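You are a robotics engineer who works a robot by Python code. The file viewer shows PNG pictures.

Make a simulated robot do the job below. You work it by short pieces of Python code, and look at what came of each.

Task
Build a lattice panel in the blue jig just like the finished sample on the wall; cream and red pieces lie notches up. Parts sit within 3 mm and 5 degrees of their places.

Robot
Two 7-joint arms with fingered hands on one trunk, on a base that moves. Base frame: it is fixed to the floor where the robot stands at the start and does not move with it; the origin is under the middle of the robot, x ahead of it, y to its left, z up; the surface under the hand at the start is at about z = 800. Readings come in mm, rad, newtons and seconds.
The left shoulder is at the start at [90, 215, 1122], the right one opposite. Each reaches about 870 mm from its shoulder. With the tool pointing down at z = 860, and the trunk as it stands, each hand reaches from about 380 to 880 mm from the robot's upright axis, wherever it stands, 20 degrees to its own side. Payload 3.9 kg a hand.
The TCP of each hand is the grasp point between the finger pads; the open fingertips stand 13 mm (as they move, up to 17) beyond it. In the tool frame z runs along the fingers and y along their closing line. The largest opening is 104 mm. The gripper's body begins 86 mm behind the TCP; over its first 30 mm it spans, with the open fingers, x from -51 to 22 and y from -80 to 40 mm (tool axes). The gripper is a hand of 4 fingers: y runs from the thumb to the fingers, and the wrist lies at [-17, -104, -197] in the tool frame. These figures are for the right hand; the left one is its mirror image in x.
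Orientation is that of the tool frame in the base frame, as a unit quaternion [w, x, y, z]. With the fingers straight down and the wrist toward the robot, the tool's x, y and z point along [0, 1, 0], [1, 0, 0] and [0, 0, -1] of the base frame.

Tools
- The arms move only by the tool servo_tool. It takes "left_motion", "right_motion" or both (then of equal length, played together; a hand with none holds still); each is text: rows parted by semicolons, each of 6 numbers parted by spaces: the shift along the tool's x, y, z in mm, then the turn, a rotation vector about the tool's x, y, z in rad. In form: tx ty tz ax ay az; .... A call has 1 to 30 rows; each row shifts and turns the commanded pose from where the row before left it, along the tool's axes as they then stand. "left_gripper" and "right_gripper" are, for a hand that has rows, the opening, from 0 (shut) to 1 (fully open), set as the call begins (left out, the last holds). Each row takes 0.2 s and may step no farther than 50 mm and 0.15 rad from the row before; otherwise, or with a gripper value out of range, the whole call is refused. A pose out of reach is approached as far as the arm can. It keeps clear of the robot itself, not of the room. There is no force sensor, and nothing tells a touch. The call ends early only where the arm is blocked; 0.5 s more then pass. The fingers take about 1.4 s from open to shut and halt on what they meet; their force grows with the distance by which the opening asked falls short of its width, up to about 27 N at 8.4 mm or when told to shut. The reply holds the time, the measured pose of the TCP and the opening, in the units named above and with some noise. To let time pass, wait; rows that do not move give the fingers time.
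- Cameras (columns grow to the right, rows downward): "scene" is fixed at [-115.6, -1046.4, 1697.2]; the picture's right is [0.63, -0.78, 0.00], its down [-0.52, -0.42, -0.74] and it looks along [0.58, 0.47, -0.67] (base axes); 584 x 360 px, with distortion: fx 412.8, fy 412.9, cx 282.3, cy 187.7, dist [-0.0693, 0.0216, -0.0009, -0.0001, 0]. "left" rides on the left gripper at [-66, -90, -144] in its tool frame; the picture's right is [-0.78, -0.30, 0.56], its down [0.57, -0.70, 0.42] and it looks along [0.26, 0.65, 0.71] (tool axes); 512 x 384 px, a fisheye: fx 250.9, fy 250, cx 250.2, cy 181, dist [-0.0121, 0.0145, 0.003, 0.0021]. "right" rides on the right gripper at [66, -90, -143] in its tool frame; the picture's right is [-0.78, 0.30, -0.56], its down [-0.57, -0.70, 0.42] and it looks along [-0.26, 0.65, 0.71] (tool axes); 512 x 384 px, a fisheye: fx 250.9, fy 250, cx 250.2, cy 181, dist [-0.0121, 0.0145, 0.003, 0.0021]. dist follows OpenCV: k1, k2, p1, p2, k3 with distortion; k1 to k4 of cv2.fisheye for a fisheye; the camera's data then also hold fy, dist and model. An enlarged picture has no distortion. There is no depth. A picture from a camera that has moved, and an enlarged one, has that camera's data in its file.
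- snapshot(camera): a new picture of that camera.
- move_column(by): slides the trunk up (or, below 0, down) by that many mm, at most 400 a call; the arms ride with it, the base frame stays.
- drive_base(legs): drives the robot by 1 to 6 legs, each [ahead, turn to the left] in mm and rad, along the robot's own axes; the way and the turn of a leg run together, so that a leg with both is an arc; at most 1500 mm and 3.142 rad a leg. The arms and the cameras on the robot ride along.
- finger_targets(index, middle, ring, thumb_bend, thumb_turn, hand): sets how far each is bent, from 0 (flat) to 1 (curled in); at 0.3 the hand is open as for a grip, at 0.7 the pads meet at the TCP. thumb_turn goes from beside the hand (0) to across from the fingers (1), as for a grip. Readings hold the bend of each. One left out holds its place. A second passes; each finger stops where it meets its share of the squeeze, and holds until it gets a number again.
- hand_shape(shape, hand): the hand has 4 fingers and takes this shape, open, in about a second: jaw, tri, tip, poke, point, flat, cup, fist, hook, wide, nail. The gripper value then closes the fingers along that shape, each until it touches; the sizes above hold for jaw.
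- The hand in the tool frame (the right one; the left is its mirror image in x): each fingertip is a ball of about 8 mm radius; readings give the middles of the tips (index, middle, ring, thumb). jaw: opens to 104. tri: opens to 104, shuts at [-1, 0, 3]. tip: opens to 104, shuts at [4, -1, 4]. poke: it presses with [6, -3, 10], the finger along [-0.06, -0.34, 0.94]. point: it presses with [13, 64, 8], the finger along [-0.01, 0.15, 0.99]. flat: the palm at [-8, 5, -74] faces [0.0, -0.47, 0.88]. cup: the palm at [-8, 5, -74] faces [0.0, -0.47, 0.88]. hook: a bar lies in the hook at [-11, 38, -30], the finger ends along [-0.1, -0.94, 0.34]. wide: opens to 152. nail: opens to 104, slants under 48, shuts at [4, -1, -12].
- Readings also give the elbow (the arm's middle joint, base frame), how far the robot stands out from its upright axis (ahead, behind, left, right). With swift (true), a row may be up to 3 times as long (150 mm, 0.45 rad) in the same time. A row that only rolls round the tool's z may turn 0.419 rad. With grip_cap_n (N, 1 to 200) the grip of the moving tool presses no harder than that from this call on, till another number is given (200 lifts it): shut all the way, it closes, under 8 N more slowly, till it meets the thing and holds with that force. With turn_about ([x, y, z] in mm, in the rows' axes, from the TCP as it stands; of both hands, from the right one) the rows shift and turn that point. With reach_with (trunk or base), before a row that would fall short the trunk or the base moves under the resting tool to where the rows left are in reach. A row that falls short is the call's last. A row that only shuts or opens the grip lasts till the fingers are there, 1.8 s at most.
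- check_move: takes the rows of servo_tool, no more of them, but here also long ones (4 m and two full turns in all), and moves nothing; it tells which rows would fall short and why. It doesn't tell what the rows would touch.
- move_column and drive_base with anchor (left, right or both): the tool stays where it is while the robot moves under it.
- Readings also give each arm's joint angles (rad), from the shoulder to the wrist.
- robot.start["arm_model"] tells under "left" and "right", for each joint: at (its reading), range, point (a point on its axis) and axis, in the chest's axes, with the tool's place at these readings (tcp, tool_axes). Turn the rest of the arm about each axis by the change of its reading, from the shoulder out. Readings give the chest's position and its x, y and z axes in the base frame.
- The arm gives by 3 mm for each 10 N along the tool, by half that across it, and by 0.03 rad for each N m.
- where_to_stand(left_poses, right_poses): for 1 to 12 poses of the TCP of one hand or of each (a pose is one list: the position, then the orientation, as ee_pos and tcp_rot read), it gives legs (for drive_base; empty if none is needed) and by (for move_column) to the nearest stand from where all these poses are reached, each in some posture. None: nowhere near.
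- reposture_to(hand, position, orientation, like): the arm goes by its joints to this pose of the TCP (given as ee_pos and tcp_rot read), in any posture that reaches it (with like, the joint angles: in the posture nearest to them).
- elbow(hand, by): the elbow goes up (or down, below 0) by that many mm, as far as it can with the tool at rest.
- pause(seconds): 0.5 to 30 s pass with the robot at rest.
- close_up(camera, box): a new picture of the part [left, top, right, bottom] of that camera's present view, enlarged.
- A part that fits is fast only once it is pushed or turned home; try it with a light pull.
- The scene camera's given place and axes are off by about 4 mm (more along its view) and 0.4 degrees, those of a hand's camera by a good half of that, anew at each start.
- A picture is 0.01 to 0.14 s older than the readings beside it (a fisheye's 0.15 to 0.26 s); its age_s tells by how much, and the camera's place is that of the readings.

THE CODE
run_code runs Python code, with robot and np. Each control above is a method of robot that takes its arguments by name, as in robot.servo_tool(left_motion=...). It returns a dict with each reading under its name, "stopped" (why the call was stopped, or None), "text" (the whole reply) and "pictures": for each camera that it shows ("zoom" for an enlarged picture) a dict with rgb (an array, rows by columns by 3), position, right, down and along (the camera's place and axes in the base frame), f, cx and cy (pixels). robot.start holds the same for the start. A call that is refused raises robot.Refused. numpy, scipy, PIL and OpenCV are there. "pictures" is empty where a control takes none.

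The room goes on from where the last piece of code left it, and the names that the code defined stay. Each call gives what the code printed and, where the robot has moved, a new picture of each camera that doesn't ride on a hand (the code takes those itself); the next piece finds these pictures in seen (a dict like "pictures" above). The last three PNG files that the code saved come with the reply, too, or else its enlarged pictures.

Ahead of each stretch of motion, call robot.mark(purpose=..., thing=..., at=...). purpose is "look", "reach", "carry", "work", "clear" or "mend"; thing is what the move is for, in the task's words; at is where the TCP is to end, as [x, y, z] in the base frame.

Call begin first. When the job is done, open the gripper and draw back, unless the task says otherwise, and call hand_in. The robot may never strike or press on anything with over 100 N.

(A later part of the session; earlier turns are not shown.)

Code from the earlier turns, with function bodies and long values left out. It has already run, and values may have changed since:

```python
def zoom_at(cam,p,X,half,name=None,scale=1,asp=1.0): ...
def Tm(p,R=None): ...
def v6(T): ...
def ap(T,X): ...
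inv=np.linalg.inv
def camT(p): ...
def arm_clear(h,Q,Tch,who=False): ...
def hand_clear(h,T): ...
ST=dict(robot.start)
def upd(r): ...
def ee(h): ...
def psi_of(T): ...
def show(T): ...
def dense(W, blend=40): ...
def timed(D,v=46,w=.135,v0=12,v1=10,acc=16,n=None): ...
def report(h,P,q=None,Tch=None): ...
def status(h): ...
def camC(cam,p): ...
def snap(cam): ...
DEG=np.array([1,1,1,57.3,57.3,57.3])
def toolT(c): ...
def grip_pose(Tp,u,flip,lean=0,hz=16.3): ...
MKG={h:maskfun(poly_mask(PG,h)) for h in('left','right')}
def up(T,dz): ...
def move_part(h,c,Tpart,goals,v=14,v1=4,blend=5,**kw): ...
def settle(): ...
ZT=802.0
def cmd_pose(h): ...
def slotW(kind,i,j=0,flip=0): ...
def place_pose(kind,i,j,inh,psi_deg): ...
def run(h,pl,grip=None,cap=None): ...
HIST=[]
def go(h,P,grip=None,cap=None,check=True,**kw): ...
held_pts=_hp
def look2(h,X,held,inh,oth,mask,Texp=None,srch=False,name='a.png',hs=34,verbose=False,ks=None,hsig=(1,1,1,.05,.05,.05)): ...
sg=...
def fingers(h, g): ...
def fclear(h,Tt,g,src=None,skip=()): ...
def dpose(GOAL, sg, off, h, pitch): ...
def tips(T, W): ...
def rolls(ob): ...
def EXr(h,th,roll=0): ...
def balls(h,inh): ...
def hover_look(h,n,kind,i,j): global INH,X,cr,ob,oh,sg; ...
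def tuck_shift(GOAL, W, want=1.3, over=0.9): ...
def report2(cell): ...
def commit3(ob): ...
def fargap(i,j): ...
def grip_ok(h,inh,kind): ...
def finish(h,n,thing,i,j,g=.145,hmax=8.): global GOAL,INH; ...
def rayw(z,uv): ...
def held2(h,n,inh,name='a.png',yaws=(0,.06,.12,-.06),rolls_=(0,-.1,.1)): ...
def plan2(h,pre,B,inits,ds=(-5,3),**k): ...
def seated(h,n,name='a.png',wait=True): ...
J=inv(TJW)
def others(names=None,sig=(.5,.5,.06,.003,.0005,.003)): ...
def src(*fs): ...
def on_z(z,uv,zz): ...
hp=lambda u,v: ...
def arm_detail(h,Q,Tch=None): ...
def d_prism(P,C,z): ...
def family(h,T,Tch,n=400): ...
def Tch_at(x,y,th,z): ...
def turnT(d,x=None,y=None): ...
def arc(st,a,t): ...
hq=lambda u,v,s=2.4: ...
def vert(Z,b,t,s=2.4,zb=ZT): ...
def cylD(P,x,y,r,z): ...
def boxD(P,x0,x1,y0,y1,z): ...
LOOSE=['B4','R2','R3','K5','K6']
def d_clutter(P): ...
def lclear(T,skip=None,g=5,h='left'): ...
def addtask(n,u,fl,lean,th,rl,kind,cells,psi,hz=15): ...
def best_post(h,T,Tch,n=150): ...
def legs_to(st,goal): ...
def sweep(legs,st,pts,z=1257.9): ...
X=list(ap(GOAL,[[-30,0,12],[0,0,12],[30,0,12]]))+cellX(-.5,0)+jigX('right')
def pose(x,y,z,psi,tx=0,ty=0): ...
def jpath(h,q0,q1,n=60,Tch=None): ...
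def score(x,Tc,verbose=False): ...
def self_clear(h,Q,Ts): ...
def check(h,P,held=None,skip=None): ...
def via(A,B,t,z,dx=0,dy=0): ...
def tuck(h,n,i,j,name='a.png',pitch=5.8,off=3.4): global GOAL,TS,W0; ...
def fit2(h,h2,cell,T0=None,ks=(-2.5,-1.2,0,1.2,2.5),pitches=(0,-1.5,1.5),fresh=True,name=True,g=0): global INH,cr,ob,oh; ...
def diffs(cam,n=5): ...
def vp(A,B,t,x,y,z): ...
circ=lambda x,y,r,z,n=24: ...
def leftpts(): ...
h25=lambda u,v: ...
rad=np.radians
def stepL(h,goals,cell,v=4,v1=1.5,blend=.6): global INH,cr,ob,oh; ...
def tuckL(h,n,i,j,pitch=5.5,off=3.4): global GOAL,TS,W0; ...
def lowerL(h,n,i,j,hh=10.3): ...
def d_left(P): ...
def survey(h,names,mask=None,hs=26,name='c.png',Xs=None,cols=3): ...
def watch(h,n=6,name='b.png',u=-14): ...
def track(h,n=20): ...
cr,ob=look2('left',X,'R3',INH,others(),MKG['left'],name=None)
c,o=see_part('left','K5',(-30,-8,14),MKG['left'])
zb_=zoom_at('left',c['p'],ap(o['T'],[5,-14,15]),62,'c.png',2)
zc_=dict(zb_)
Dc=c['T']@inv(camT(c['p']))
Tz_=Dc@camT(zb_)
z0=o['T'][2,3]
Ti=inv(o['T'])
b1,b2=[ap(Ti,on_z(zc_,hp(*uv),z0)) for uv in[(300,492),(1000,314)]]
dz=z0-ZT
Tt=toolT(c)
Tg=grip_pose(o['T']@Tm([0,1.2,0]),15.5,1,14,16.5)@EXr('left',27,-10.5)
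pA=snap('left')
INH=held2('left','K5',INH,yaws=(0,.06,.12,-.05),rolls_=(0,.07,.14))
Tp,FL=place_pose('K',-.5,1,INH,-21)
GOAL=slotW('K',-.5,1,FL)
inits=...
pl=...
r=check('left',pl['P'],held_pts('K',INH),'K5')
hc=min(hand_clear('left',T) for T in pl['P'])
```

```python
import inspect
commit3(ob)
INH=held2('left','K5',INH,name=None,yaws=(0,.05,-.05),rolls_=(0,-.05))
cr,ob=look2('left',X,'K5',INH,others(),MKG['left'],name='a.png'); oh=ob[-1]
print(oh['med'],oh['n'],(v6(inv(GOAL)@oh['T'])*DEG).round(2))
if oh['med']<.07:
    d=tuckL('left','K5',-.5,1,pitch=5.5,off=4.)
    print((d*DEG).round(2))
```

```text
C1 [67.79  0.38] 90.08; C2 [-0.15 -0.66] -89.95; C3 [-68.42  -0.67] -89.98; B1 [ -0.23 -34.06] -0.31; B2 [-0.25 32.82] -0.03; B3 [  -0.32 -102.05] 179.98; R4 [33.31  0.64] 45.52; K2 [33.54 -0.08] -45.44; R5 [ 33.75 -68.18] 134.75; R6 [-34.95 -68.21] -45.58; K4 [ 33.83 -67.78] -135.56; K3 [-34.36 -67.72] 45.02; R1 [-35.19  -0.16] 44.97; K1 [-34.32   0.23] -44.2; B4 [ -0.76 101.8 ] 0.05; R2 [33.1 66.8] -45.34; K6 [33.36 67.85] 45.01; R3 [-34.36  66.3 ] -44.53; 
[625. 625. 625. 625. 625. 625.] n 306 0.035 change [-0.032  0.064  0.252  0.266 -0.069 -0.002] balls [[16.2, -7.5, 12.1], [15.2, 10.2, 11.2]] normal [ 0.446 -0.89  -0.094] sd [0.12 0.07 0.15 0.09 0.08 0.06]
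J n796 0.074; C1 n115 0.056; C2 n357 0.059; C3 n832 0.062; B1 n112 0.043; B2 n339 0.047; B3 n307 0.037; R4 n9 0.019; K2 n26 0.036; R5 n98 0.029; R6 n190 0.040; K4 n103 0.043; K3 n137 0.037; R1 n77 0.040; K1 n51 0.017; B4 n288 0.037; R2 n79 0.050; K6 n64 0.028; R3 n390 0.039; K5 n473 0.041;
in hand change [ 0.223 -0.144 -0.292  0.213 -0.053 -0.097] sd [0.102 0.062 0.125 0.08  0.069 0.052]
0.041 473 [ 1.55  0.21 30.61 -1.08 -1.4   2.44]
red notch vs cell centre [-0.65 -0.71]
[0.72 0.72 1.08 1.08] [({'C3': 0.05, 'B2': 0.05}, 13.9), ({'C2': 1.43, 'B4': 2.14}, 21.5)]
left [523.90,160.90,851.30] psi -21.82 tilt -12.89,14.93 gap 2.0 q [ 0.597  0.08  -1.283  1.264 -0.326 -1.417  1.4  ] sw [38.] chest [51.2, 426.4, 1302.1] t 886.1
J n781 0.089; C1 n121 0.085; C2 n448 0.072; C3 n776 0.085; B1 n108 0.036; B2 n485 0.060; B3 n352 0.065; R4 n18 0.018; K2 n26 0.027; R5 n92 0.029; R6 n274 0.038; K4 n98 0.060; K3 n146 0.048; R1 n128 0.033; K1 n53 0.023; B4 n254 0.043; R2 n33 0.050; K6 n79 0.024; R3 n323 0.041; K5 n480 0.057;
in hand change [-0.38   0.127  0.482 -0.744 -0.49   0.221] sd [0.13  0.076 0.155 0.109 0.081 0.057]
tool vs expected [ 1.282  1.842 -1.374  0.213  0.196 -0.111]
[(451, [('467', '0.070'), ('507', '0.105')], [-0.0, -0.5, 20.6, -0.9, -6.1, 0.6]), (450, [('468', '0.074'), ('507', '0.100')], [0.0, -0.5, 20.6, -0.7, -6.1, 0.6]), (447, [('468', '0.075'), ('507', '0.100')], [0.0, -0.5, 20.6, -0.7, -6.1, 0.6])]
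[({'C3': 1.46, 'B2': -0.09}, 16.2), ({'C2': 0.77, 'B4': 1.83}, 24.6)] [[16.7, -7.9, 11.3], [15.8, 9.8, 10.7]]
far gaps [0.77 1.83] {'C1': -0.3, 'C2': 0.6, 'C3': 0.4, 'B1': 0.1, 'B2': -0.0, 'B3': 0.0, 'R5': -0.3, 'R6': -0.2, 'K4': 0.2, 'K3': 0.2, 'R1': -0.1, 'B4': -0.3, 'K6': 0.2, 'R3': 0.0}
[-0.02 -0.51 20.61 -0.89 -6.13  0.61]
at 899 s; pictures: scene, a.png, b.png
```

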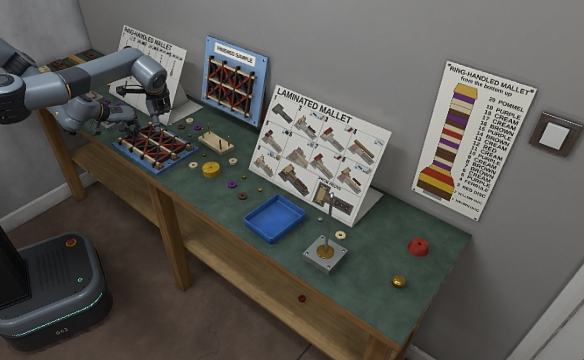

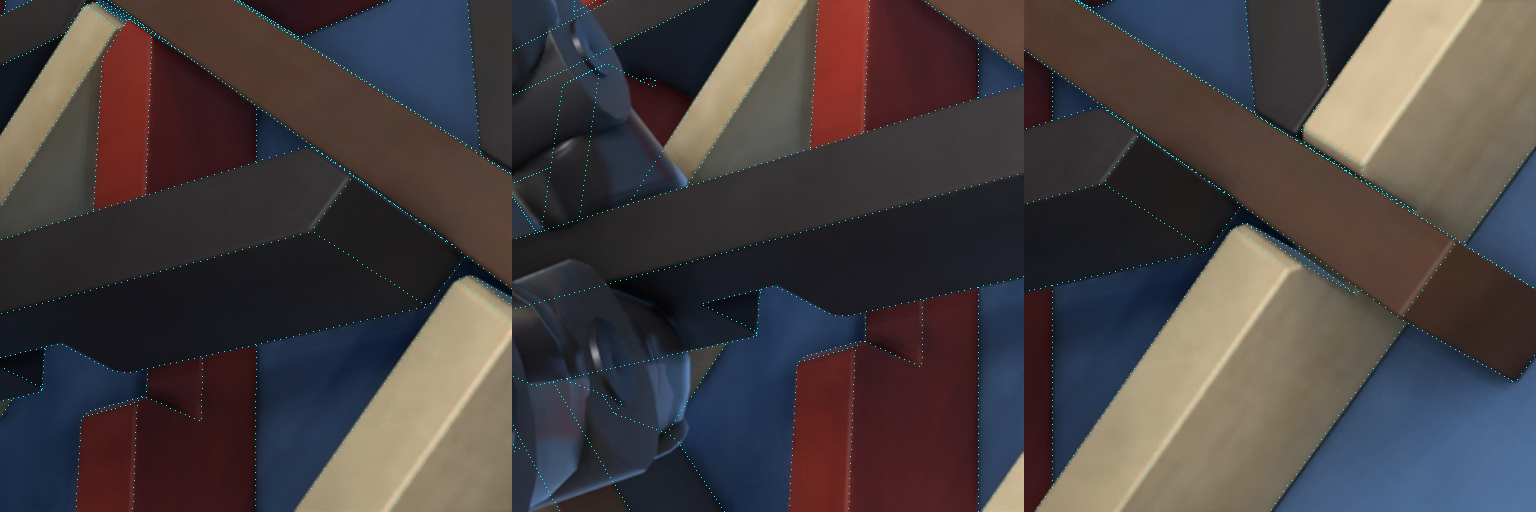

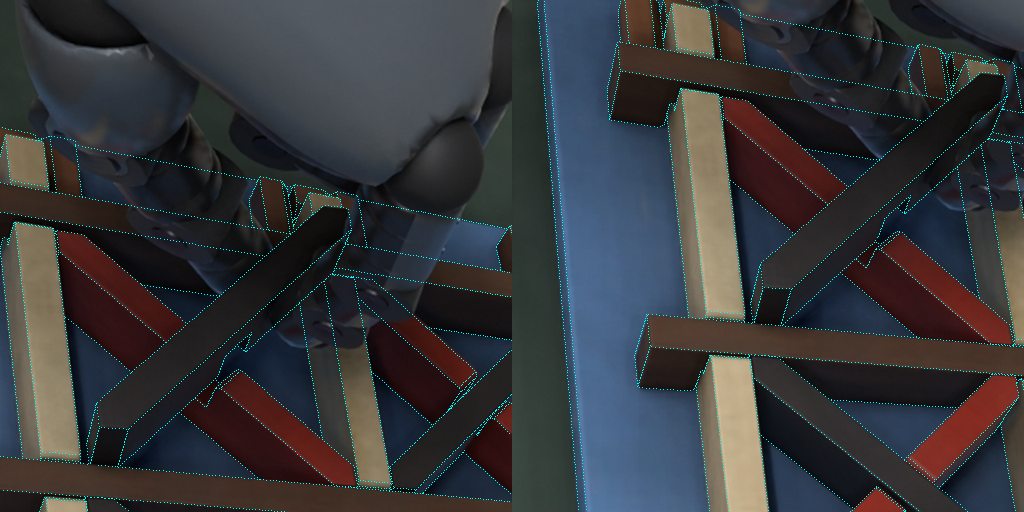

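```python
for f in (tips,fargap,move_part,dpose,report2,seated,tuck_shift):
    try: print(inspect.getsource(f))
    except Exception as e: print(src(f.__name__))
d=fit2('left','right',(-.5,1))
print((d*DEG).round(2),fargap(-.5,1))
print((v6(inv(GOAL)@TS)*DEG).round(2))
```

```text
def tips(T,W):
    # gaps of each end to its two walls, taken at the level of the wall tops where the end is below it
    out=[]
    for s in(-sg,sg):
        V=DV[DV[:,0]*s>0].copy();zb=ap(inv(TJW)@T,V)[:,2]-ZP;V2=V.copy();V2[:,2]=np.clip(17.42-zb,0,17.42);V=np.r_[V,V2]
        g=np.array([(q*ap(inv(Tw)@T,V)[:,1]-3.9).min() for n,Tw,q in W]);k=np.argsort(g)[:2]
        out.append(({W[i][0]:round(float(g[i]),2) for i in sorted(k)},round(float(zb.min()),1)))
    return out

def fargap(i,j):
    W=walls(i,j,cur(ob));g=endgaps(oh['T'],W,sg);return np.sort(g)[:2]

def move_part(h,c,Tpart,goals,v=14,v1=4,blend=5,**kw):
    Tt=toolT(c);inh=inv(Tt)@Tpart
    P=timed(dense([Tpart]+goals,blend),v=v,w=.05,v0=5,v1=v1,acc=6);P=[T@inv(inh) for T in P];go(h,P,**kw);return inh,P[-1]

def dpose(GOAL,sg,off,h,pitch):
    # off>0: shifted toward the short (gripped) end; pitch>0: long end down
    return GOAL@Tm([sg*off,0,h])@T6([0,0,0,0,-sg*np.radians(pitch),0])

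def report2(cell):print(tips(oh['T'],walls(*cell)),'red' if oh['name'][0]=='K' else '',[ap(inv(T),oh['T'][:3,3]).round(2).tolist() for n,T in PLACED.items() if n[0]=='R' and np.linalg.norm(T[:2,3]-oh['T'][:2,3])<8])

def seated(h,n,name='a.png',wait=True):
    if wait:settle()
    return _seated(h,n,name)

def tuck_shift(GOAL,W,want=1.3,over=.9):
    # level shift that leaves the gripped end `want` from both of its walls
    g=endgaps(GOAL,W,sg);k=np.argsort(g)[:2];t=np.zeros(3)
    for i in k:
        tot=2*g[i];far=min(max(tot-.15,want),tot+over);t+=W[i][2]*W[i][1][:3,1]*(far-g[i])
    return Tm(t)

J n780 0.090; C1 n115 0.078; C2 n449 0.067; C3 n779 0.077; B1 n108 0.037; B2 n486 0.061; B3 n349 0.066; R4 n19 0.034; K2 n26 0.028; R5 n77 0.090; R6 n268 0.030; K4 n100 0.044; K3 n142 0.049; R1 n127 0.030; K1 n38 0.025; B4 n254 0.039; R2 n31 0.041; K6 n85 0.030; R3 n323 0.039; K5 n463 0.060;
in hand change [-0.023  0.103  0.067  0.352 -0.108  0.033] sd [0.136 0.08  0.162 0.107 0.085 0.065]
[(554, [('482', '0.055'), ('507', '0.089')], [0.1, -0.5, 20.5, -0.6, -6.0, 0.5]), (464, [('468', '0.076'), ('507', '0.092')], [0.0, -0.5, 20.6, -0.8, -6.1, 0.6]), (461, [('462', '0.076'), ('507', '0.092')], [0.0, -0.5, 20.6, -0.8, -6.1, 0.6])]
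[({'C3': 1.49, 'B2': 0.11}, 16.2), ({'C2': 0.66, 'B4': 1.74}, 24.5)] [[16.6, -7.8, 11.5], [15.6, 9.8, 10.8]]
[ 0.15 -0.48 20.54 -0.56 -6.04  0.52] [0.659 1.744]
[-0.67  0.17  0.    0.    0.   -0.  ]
at 912 s; pictures: a.png, b.png
```

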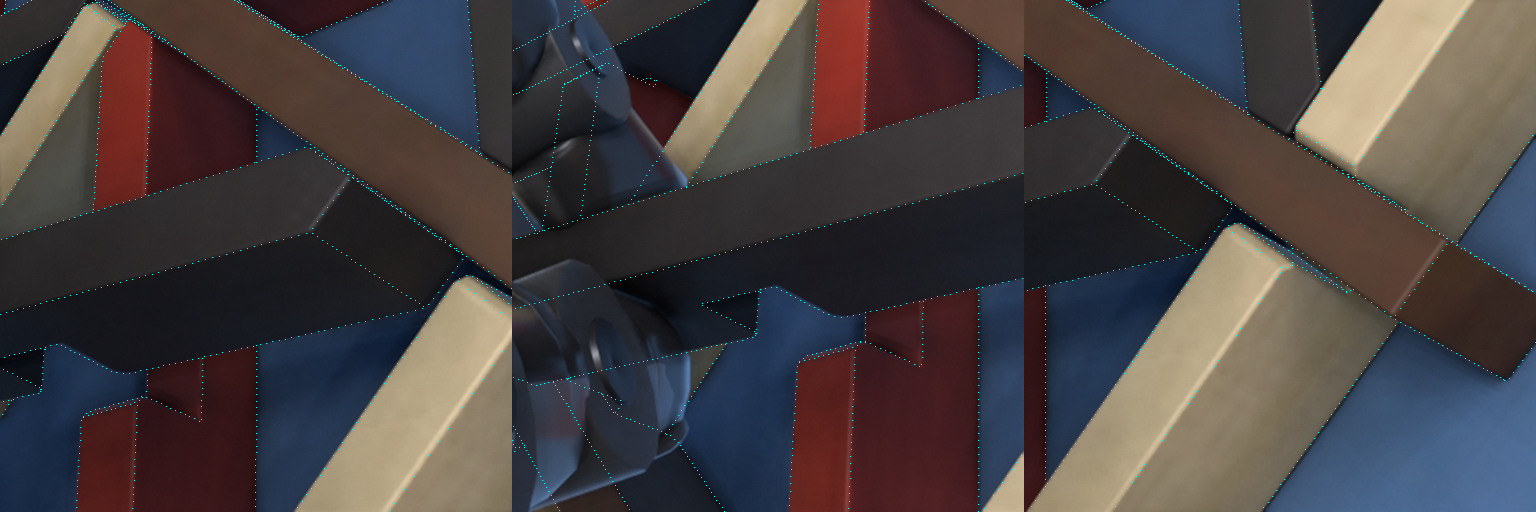

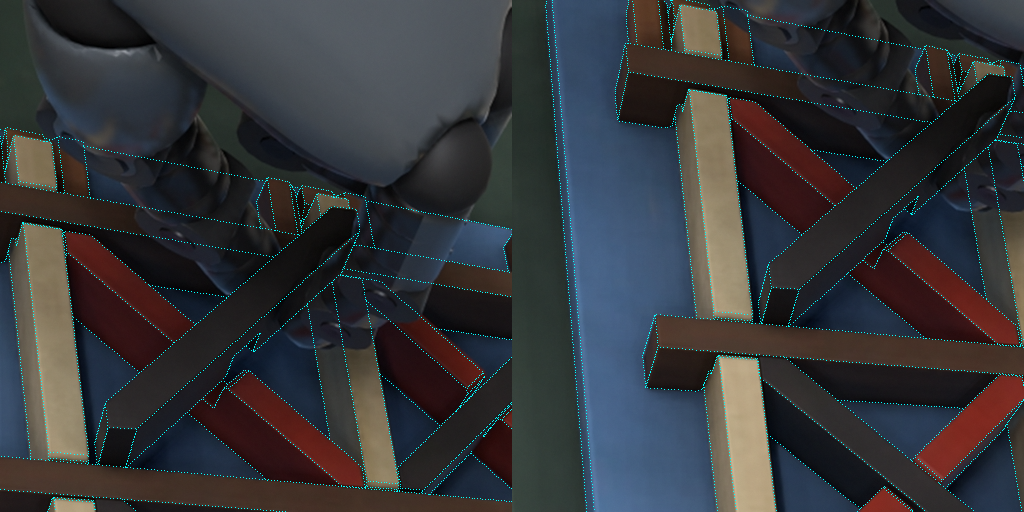

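```python
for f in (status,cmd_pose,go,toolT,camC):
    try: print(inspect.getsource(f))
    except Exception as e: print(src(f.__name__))
print((v6(inv(cmd_pose('left'))@ee('left'))*DEG).round(2))
print((v6(inv(toolT(cr))@ee('left'))*DEG).round(2))
print([(h_['k'],h_['h'],h_['T'][:3,3].round(2).tolist()) for h_ in HIST[-8:] if 'T' in h_])
```

```text
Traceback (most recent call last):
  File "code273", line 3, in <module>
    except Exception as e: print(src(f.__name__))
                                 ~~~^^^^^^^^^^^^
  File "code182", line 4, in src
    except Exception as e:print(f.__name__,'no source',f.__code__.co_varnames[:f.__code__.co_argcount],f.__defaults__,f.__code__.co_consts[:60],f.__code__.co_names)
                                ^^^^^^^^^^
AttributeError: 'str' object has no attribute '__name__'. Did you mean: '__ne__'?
at 912 s; pictures: none, as the robot has not moved
```

```python
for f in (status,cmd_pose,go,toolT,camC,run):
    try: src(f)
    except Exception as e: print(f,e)
print((v6(inv(cmd_pose('left'))@ee('left'))*DEG).round(2))
print((v6(inv(toolT(cr))@ee('left'))*DEG).round(2))
print([(h_['k'],h_.get('h'),h_['T'][:3,3].round(2).tolist()) for h_ in HIST[-8:] if 'T' in h_])
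```

```text
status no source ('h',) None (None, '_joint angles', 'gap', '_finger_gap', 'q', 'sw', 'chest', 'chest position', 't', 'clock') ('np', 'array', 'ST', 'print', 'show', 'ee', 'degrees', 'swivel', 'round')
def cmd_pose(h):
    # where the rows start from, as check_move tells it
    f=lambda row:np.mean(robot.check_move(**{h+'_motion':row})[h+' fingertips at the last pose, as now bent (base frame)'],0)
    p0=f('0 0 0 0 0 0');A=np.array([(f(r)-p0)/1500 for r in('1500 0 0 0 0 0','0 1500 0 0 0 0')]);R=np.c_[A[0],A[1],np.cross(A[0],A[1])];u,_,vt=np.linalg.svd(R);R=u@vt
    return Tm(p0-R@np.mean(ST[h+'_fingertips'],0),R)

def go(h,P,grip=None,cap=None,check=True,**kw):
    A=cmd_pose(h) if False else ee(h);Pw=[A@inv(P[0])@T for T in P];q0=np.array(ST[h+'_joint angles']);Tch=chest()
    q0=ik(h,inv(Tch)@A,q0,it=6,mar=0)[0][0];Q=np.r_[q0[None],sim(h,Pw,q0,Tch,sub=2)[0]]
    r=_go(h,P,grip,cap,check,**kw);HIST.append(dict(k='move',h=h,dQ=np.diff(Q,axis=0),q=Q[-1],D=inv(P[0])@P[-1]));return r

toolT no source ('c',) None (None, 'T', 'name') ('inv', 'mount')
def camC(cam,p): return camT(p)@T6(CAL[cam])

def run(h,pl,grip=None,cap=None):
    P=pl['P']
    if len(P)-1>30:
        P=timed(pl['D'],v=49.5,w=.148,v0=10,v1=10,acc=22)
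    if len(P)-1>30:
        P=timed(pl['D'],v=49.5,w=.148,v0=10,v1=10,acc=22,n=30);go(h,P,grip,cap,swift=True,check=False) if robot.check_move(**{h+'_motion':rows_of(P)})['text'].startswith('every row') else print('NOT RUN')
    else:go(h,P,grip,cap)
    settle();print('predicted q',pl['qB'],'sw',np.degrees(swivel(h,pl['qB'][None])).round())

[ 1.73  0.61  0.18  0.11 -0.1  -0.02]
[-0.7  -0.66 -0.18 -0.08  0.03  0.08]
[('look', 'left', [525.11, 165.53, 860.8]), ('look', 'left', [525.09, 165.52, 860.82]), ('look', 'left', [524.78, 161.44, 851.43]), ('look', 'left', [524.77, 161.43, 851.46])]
at 915 s; pictures: scene
```

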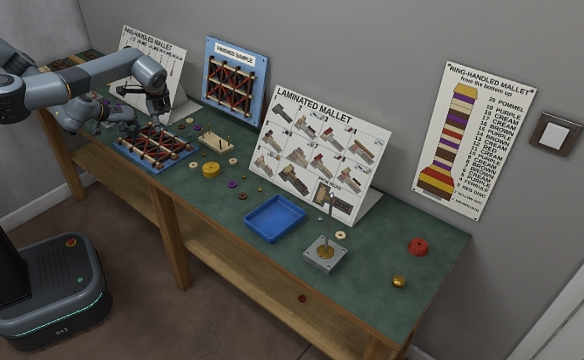

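```python
d=stepL('left',[dpose(TS,sg,0,17.0,4.6)],(-.5,1),v=2.5,v1=1.5)
print((d*DEG).round(2),'far gaps',fargap(-.5,1).round(2),rolls(ob))
```

```text
left [523.50,160.00,846.60] psi -22.07 tilt -12.11,14.05 gap 2.0 q [ 0.59   0.089 -1.278  1.271 -0.314 -1.395  1.395] sw [38.] chest [51.1, 426.2, 1301.9] t 918.1
J n675 0.060; C1 n126 0.073; C2 n360 0.068; C3 n771 0.077; B1 n110 0.044; B2 n336 0.051; B3 n308 0.042; R4 n19 0.028; K2 n26 0.025; R5 n87 0.032; R6 n212 0.027; K4 n102 0.044; K3 n129 0.057; R1 n91 0.037; K1 n41 0.014; B4 n232 0.047; R2 n50 0.045; K6 n93 0.027; R3 n323 0.046; K5 n472 0.052;
in hand change [-0.34  -0.049  0.579  0.046  1.677  0.267] sd [0.135 0.077 0.151 0.107 0.077 0.06 ]
tool vs expected [ 0.144 -0.388  0.263 -0.159  0.096 -0.007]
[(535, [('473', '0.061'), ('484', '0.082')], [-1.0, 0.5, 17.2, -0.3, -3.0, 0.3]), (532, [('473', '0.062'), ('484', '0.082')], [-1.0, 0.5, 17.2, -0.3, -3.0, 0.3]), (526, [('473', '0.061'), ('484', '0.085')], [-1.0, 0.5, 17.2, -0.3, -3.0, 0.3])]
[({'C3': -0.06, 'B2': -0.01}, 15.0), ({'C2': 1.84, 'B4': 1.83}, 19.2)] [[16.5, -7.9, 11.4], [15.7, 9.8, 10.7]]
[-0.98  0.48 17.22 -0.29 -3.01  0.3 ] far gaps [1.83 1.84] {'C1': -0.3, 'C2': 0.6, 'C3': 0.7, 'B1': 0.2, 'B2': 0.0, 'B3': -0.1, 'R5': -0.3, 'R6': -0.2, 'K4': 0.3, 'K3': 0.2, 'R1': 0.0, 'B4': -0.3, 'K6': 0.1, 'R3': -0.0}
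at 931 s; pictures: scene, a.png, b.png
```

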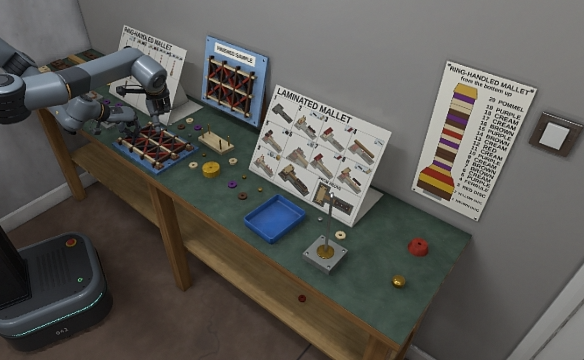

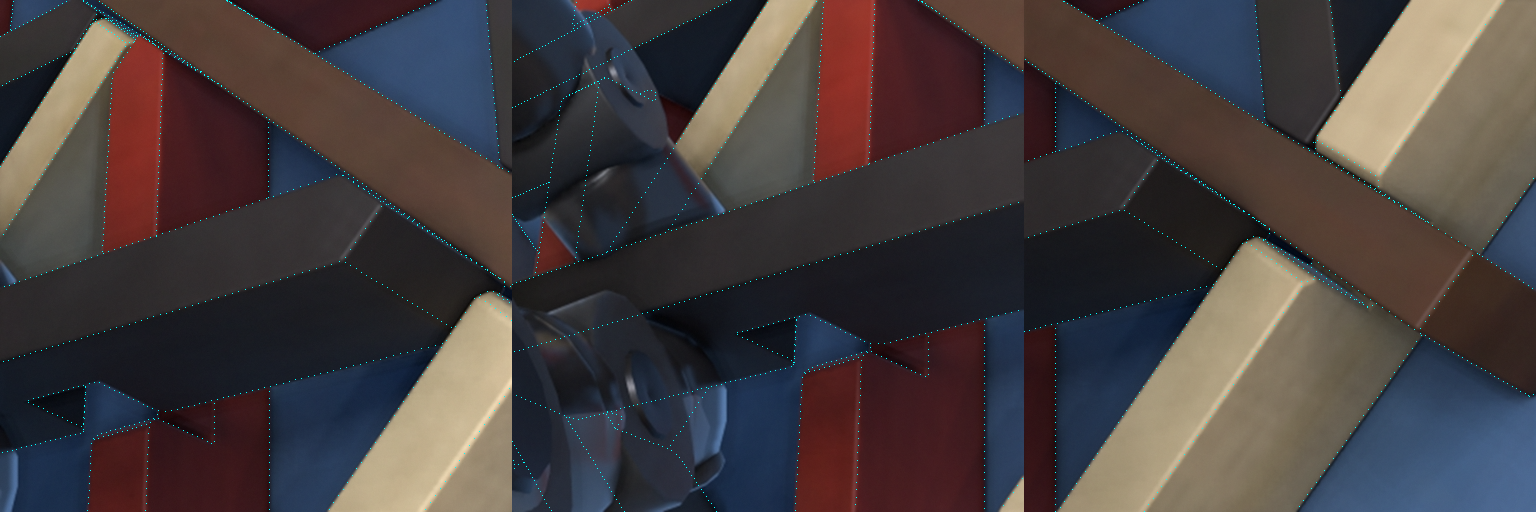

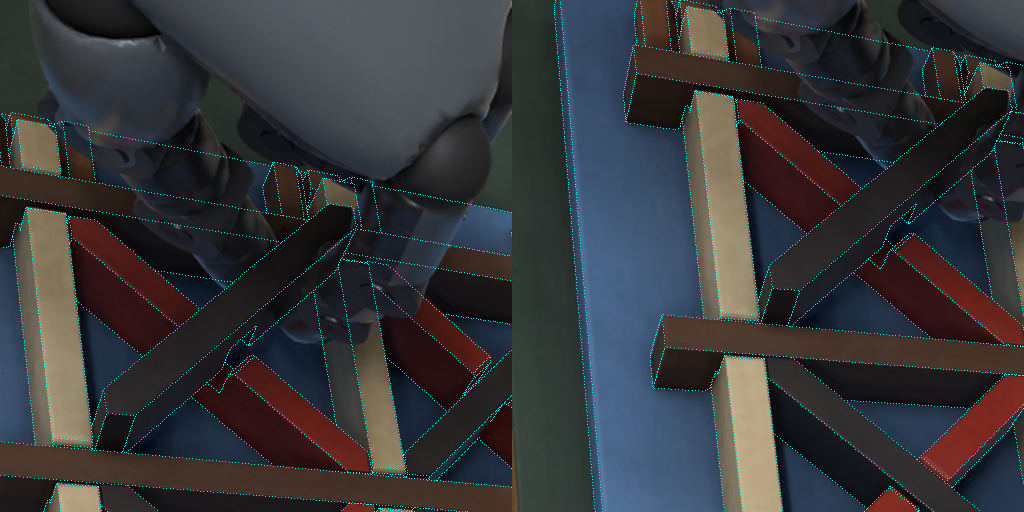

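```python
d=stepL('left',[dpose(TS,sg,0.15,16.0,2.6),dpose(TS,sg,0.25,12.8,0),dpose(GOAL,sg,0,10.3,0)],(-.5,1),v=2.5,v1=1.5,blend=.5);report2((-.5,1))
print('finger room',[(hh,round(float(fclear('left',up(GOAL,hh)@inv(INH),0).min()),1),fclear('left',up(GOAL,hh)@inv(INH),3.5)[[0,1,2,5,6]].round(1).tolist()) for hh in(3,5,7,9)],rolls(ob))
print((d*DEG).round(2))
```

```text
left [524.70,159.70,838.60] psi -22.08 tilt -10.51,11.08 gap 1.9 q [ 0.576  0.105 -1.258  1.278 -0.291 -1.34   1.4  ] sw [37.] chest [50.9, 426.0, 1301.8] t 934.2
J n648 0.067; C1 n108 0.073; C2 n322 0.072; C3 n753 0.071; B1 n106 0.034; B2 n328 0.059; B3 n298 0.040; R4 n16 0.018; K2 n26 0.023; R5 n97 0.027; R6 n205 0.033; K4 n101 0.045; K3 n136 0.043; R1 n79 0.032; K1 n51 0.041; B4 n209 0.081; R2 n36 0.030; K6 n63 0.042; R3 n351 0.050; K5 n370 0.046;
in hand change [ 0.215  0.151 -0.212  0.421 -0.162 -0.432] sd [0.161 0.087 0.173 0.121 0.095 0.075]
tool vs expected [-1.021  0.162  0.421  0.003 -0.092  0.222]
[(374, [('372', '0.057'), ('439', '0.125')], [-0.9, -0.2, 9.9, -0.1, 0.2, -0.6]), (374, [('371', '0.058'), ('440', '0.123')], [-1.0, -0.2, 9.9, -0.1, 0.2, -0.6]), (373, [('371', '0.056'), ('441', '0.128')], [-0.9, -0.2, 9.9, -0.0, 0.2, -0.6])]
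[({'C3': -0.03, 'B2': -0.02}, 10.0), ({'C2': 0.83, 'B4': 2.69}, 9.8)] [[16.8, -8.1, 11.3], [15.8, 9.5, 10.6]]
[({'C3': -0.09, 'B2': -0.05}, 10.0), ({'C2': 0.9, 'B4': 2.72}, 9.8)] red [[-0.09, -0.69, 9.9]]
finger room [(3, -1.6, [-1.0, -3.2, 1.1, 2.4, -1.3]), (5, -0.3, [-1.0, -1.4, 3.1, 2.4, -0.2]), (7, 1.3, [-0.9, 0.5, 5.1, 2.4, 1.3]), (9, 2.5, [-0.3, 2.4, 7.1, 2.5, 2.8])] {'C1': -0.3, 'C2': 0.5, 'C3': 0.4, 'B1': 0.0, 'B2': -0.0, 'B3': -0.1, 'R5': -0.2, 'R6': -0.2, 'K4': 0.2, 'K3': 0.2, 'R1': 0.1, 'B4': -0.2, 'K6': 0.1, 'R3': 0.1}
[-0.95 -0.21  9.9  -0.05  0.18 -0.62]
at 947 s; pictures: scene, a.png, b.png
```

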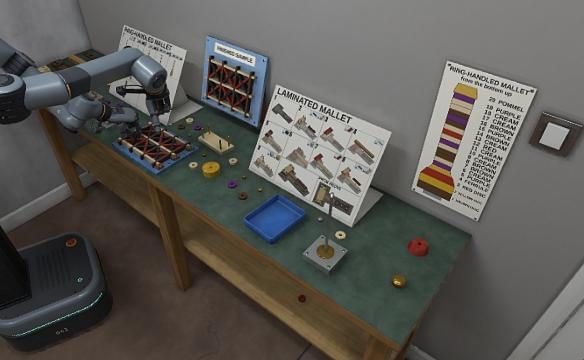

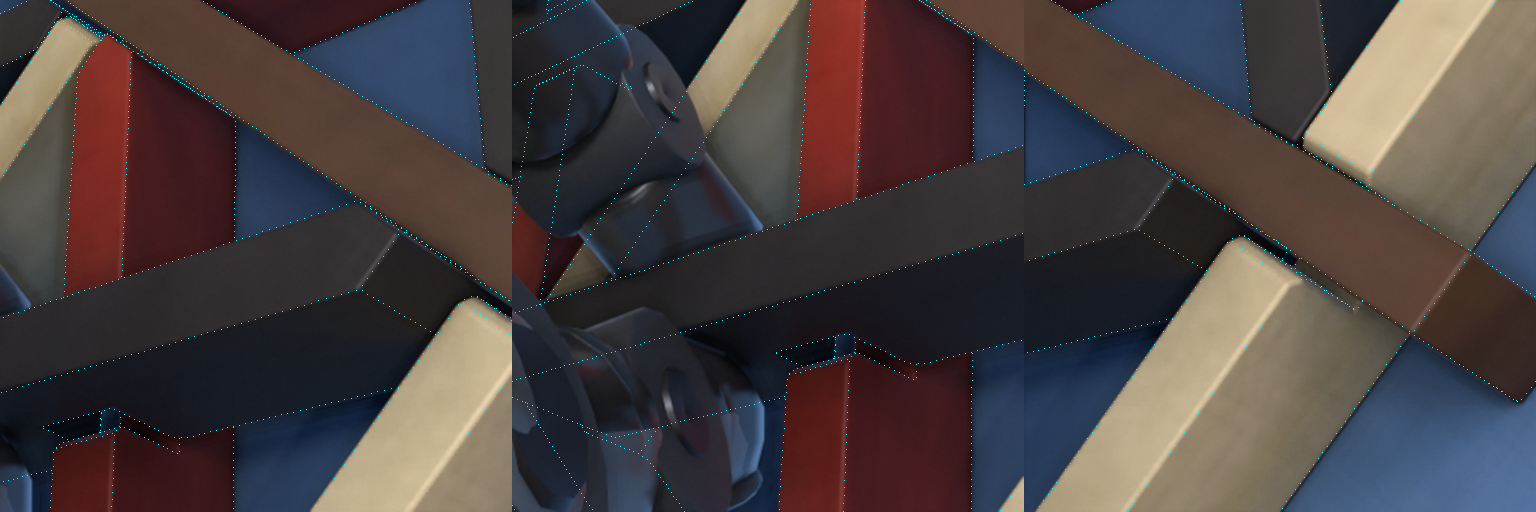

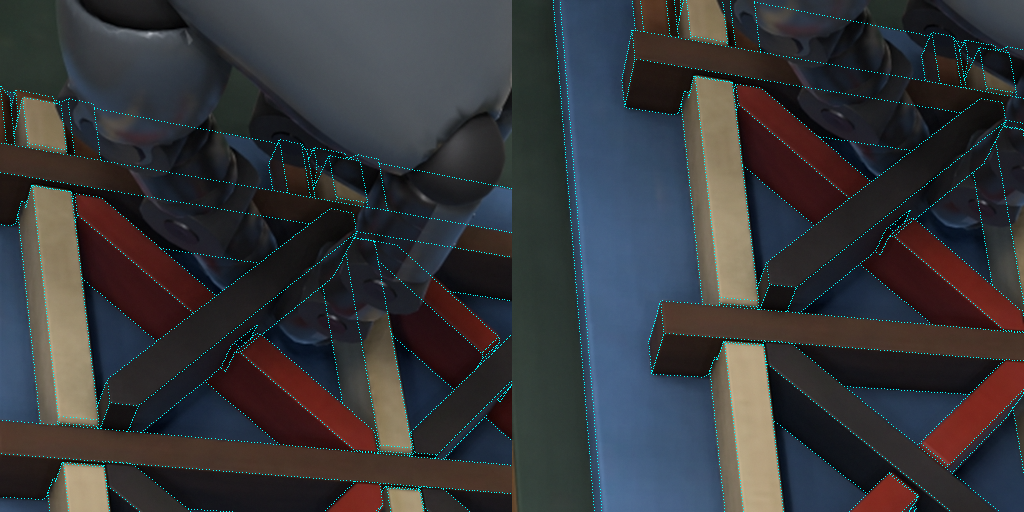

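```python
res=finish('left','K5','sixth black diagonal',-.5,1,g=.135,hmax=7.5)
print(res)
```

```text
red notch vs cell centre [-0.6 -0.7]
release height 7.5 [-2.1  0.9  5.4 16.  26.2  1.7  1.1  6.8]
left [526.10,161.60,836.70] psi -21.66 tilt -10.45,11.10 gap 0.7 q [ 0.574  0.103 -1.257  1.272 -0.293 -1.344  1.405] sw [37.] chest [50.9, 426.0, 1301.8] t 950.0
J n639 0.063; C1 n105 0.061; C2 n333 0.048; C3 n723 0.066; B1 n106 0.027; B2 n312 0.046; B3 n302 0.049; R4 n14 0.017; K2 n24 0.013; R5 n95 0.026; R6 n193 0.036; K4 n104 0.042; K3 n136 0.047; R1 n74 0.041; K1 n32 0.019; B4 n206 0.060; R2 n43 0.028; K6 n62 0.051; R3 n382 0.094; K5 n258 0.045;
K5 n 256 0.033 vs goal [-0.212 -0.423 -0.277  0.785  0.954 -0.343] {'C1': -0.3, 'C2': 0.0, 'C3': 0.4, 'B1': 0.2, 'B2': 0.1, 'B3': -0.2, 'R5': -0.2, 'R6': -0.3, 'K4': 0.3, 'K3': 0.1, 'R1': 0.2, 'B4': -0.3, 'K6': 0.2, 'R3': 1.0, 'K5': 0.8} [[-7.9, 14.2, 5.3], [0.5, -16.1, 2.8]]
C1 [67.79  0.38] 90.08; C2 [ 0.3  -0.68] -89.97; C3 [-68.51  -0.66] -89.95; B1 [ -0.23 -34.06] -0.31; B2 [-0.44 32.88] -0.03; B3 [  -0.28 -102.02] 179.95; R4 [33.31  0.64] 45.52; K2 [33.54 -0.08] -45.44; R5 [ 33.75 -68.18] 134.75; R6 [-35.   -68.15] -45.57; K4 [ 33.83 -67.78] -135.56; K3 [-34.36 -67.72] 45.02; R1 [-35.19  -0.16] 44.97; K1 [-34.32   0.23] -44.2; B4 [ -0.33 101.8 ] 0.08; R2 [33.1 66.8] -45.34; K6 [33.36 67.85] 45.01; R3 [-34.28  66.67] -44.36; K5 [-33.72  66.77] 45.15; 
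True
at 960 s; pictures: scene, a.png
```

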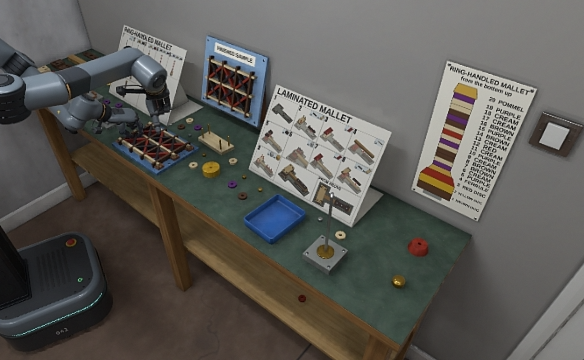

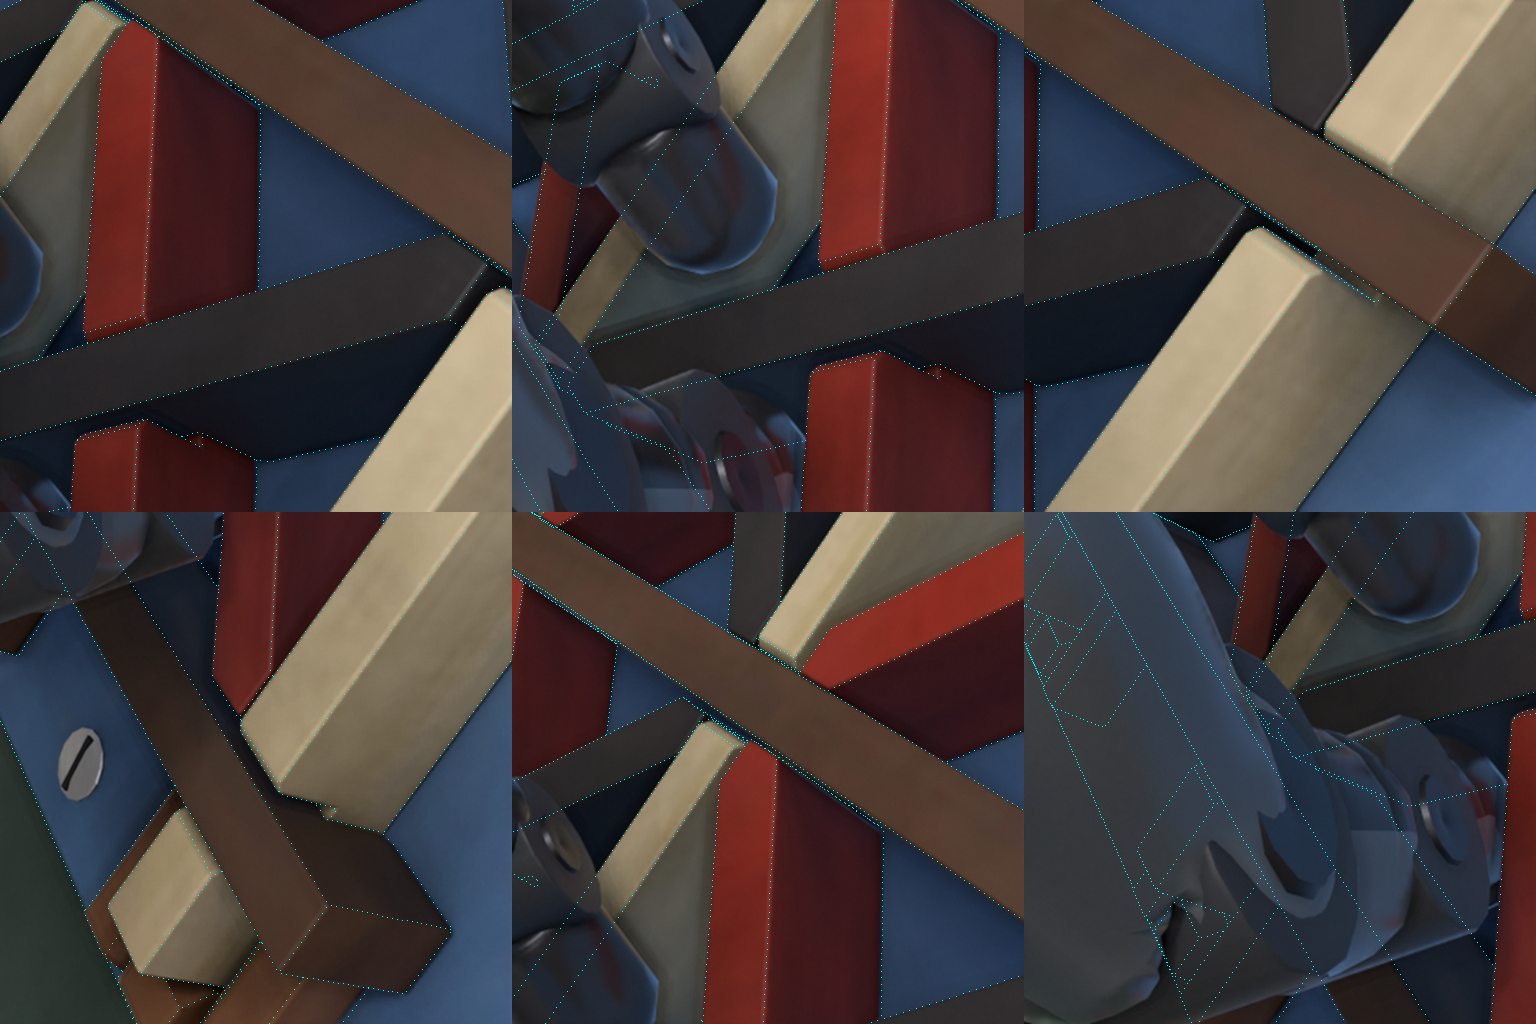

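```python
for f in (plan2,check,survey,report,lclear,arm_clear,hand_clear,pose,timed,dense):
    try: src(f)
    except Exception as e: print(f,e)
print({k:v for k,v in ST.items() if 'gap' in k or 'opening' in k or 'gripper' in k})
status('left');status('right')
```

```text
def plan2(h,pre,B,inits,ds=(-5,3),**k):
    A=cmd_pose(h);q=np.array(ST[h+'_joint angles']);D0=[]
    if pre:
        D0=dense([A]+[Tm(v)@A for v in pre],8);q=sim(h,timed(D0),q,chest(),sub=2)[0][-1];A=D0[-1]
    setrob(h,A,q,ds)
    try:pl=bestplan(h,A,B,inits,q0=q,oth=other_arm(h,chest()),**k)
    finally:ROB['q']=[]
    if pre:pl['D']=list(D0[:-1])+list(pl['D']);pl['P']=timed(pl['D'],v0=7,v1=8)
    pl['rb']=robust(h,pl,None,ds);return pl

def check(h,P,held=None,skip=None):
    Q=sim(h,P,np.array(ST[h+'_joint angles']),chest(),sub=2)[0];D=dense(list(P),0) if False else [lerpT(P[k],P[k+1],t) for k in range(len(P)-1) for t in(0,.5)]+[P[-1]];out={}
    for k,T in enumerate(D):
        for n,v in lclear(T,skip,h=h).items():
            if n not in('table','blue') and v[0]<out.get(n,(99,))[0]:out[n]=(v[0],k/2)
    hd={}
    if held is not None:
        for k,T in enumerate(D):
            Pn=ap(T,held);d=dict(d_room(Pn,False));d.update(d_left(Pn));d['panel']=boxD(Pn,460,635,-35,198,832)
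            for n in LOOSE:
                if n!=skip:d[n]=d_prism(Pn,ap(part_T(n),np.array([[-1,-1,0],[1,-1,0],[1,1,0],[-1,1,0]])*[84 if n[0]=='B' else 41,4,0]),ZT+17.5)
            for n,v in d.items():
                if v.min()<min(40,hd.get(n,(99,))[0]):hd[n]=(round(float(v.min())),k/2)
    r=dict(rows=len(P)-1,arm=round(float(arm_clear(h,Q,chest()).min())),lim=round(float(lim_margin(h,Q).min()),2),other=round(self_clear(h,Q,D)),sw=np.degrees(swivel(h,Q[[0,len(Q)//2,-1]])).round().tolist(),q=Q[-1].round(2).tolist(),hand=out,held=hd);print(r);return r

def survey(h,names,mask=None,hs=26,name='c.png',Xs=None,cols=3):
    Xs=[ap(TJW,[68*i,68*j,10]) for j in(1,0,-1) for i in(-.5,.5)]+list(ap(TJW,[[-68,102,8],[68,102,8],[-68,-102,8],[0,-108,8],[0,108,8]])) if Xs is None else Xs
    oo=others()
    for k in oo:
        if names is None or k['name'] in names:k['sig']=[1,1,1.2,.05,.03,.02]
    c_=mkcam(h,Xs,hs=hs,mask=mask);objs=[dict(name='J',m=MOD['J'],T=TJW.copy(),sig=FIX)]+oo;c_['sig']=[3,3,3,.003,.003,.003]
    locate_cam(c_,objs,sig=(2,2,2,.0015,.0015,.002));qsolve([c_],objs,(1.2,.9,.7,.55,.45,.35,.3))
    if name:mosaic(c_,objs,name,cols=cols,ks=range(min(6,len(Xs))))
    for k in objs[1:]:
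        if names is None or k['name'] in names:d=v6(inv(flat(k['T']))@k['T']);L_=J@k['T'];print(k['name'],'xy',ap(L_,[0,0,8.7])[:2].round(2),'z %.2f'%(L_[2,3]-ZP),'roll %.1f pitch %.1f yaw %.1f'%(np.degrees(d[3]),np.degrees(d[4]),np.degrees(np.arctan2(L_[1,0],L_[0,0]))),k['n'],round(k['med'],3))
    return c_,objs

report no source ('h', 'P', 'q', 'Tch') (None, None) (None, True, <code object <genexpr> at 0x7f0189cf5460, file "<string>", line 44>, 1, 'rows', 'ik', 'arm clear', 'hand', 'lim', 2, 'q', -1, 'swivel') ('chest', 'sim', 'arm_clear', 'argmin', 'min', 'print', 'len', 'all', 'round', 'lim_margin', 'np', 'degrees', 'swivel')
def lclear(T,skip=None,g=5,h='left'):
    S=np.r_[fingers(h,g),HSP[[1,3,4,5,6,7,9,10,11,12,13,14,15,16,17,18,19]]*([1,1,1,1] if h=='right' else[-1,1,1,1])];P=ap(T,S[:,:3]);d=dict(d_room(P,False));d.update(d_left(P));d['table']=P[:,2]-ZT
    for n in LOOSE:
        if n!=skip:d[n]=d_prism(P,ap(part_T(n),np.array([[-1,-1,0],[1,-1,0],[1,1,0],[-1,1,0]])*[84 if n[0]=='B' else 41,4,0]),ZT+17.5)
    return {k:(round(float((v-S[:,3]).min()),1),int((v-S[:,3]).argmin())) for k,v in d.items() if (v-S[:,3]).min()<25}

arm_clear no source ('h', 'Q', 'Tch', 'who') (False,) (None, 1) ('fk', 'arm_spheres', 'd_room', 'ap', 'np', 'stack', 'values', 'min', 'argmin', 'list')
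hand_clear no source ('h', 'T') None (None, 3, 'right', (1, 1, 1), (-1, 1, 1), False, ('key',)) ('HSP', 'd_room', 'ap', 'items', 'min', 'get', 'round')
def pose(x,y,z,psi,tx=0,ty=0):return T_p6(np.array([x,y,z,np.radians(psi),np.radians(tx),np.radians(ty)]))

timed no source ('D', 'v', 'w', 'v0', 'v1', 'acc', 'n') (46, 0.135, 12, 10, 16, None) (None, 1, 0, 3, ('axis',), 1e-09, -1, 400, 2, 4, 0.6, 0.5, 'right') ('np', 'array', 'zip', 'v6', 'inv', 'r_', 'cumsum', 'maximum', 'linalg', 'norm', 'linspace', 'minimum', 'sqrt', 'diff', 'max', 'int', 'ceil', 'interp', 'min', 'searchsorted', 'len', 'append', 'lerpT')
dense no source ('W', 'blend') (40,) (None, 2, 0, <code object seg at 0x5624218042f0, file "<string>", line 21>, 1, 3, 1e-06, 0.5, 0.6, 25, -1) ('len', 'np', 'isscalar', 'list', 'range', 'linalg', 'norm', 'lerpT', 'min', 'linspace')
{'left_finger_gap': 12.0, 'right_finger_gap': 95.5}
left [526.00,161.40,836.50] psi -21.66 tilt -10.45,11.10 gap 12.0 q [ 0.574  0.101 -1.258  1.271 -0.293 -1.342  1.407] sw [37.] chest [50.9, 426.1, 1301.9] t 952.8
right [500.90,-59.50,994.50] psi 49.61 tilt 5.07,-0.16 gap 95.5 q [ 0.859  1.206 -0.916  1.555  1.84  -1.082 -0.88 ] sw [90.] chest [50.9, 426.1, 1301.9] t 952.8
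at 960 s; pictures: none, as the robot has not moved
```

```python
A=ee('left')
print('up the piece',[(dz,fclear('left',up(A,dz)@inv(np.eye(4)),0).round(1).tolist()) for dz in()])
A1=up(A,42)
for B in [pose(490,200,960,-21.7,-10,11),pose(480,230,970,-21.7,-10,11),pose(470,190,950,-21.7,-10,11),pose(500,215,985,-21.7,-5,5)]:
    P=timed(dense([A,up(A,60),B],20),v=30,v0=6,v1=6,acc=10)
    print(show(B) if False else B[:3,3]);r=check('left',P)
```

```text
up the piece []
[490. 200. 960.]
{'rows': 8, 'arm': 80, 'lim': 0.33, 'other': 107, 'sw': [37.0, 35.0, 34.0], 'q': [0.53, 0.23, -1.17, 1.8, -0.27, -1.68, 1.19], 'hand': {}, 'held': {}}
[480. 230. 970.]
{'rows': 9, 'arm': 80, 'lim': 0.29, 'other': 108, 'sw': [37.0, 35.0, 34.0], 'q': [0.48, 0.3, -1.17, 1.93, -0.29, -1.72, 1.17], 'hand': {}, 'held': {}}
[470. 190. 950.]
{'rows': 8, 'arm': 80, 'lim': 0.32, 'other': 107, 'sw': [37.0, 35.0, 33.0], 'q': [0.52, 0.19, -1.21, 1.76, -0.3, -1.69, 1.23], 'hand': {}, 'held': {}}
[500. 215. 985.]
{'rows': 9, 'arm': 80, 'lim': 0.33, 'other': 107, 'sw': [37.0, 35.0, 33.0], 'q': [0.5, 0.28, -1.04, 1.92, -0.14, -1.68, 1.13], 'hand': {}, 'held': {}}
at 960 s; pictures: none, as the robot has not moved
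```

```python
B=pose(482,228,968,-21.7,-10,11)
robot.mark(purpose='clear',thing='sixth black diagonal',at=[482.,228.,968.])
A=ee('left');ax=GOAL[:3,0]*sg
A1=Tm(ax*.6+np.array([0,0,6.]))@A;A2=Tm(ax*.6+np.array([0,0,40.]))@A
go('left',timed(dense([A,A1,A2],2),v=14,v0=3,v1=10,acc=5))
A=ee('left')
go('left',timed(dense([A,up(A,25),B],15),v=32,v0=10,v1=6,acc=10),1.0)
settle()
cR,oR=survey('right',None,name='a.png')
```

```text
left [526.70,161.90,876.80] psi -21.66 tilt -10.45,11.10 gap 12.0 q [ 0.579  0.124 -1.208  1.395 -0.279 -1.429  1.326] sw [36.] chest [50.9, 426.1, 1301.9] t 962.7
left [478.90,227.20,967.30] psi -22.43 tilt -9.90,11.08 gap 97.3 q [ 0.487  0.297 -1.178  1.915 -0.288 -1.723  1.189] sw [34.] chest [50.9, 426.1, 1301.5] t 965.4
C1 xy [67.78 -0.63] z 0.10 roll -0.4 pitch 0.1 yaw 89.9 661 0.03
C2 xy [ 0.07 -0.57] z -0.09 roll 0.3 pitch 0.0 yaw -90.1 1272 0.036
C3 xy [-68.59  -0.58] z -0.02 roll 0.0 pitch -0.0 yaw -90.0 793 0.036
B1 xy [ -0.48 -34.28] z 0.54 roll -0.2 pitch 0.1 yaw 0.1 498 0.036
B2 xy [-0.45 32.66] z 0.44 roll -0.2 pitch 0.1 yaw 0.1 576 0.036
B3 xy [  -0.29 -102.  ] z -0.50 roll 0.5 pitch -0.2 yaw 180.0 506 0.048
R4 xy [33.51 -0.98] z 1.52 roll -1.5 pitch 0.2 yaw 44.8 273 0.045
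K2 xy [33.46 -0.39] z 0.62 roll 0.1 pitch -1.7 yaw -45.9 213 0.039
R5 xy [ 34.99 -66.96] z -1.51 roll -0.8 pitch -0.0 yaw 135.6 209 0.048
R6 xy [-34.49 -67.89] z -1.17 roll 0.0 pitch -1.5 yaw -46.3 417 0.045
K4 xy [ 33.57 -67.63] z 0.87 roll -0.3 pitch -0.9 yaw -135.8 269 0.061
K3 xy [-35.1  -67.95] z 0.89 roll -0.5 pitch -1.2 yaw 45.0 407 0.093
R1 xy [-34.95  -0.24] z -0.43 roll -0.4 pitch 0.3 yaw 44.8 307 0.055
K1 xy [-35.16  -0.6 ] z 0.79 roll 0.1 pitch -1.4 yaw -45.3 229 0.033
B4 xy [ -0.43 101.34] z 0.57 roll -0.2 pitch 0.2 yaw 0.2 598 0.033
R2 xy [35.06 68.6 ] z -2.34 roll 1.4 pitch -0.2 yaw -45.8 419 0.04
K6 xy [33.42 68.2 ] z 0.20 roll 5.3 pitch -1.1 yaw 44.6 438 0.08
R3 xy [-34.06  66.88] z -0.05 roll -0.0 pitch -0.7 yaw -45.0 498 0.059
K5 xy [-33.46  67.28] z -1.23 roll -1.3 pitch 0.6 yaw 45.4 323 0.06
at 973 s; pictures: scene, a.png
```

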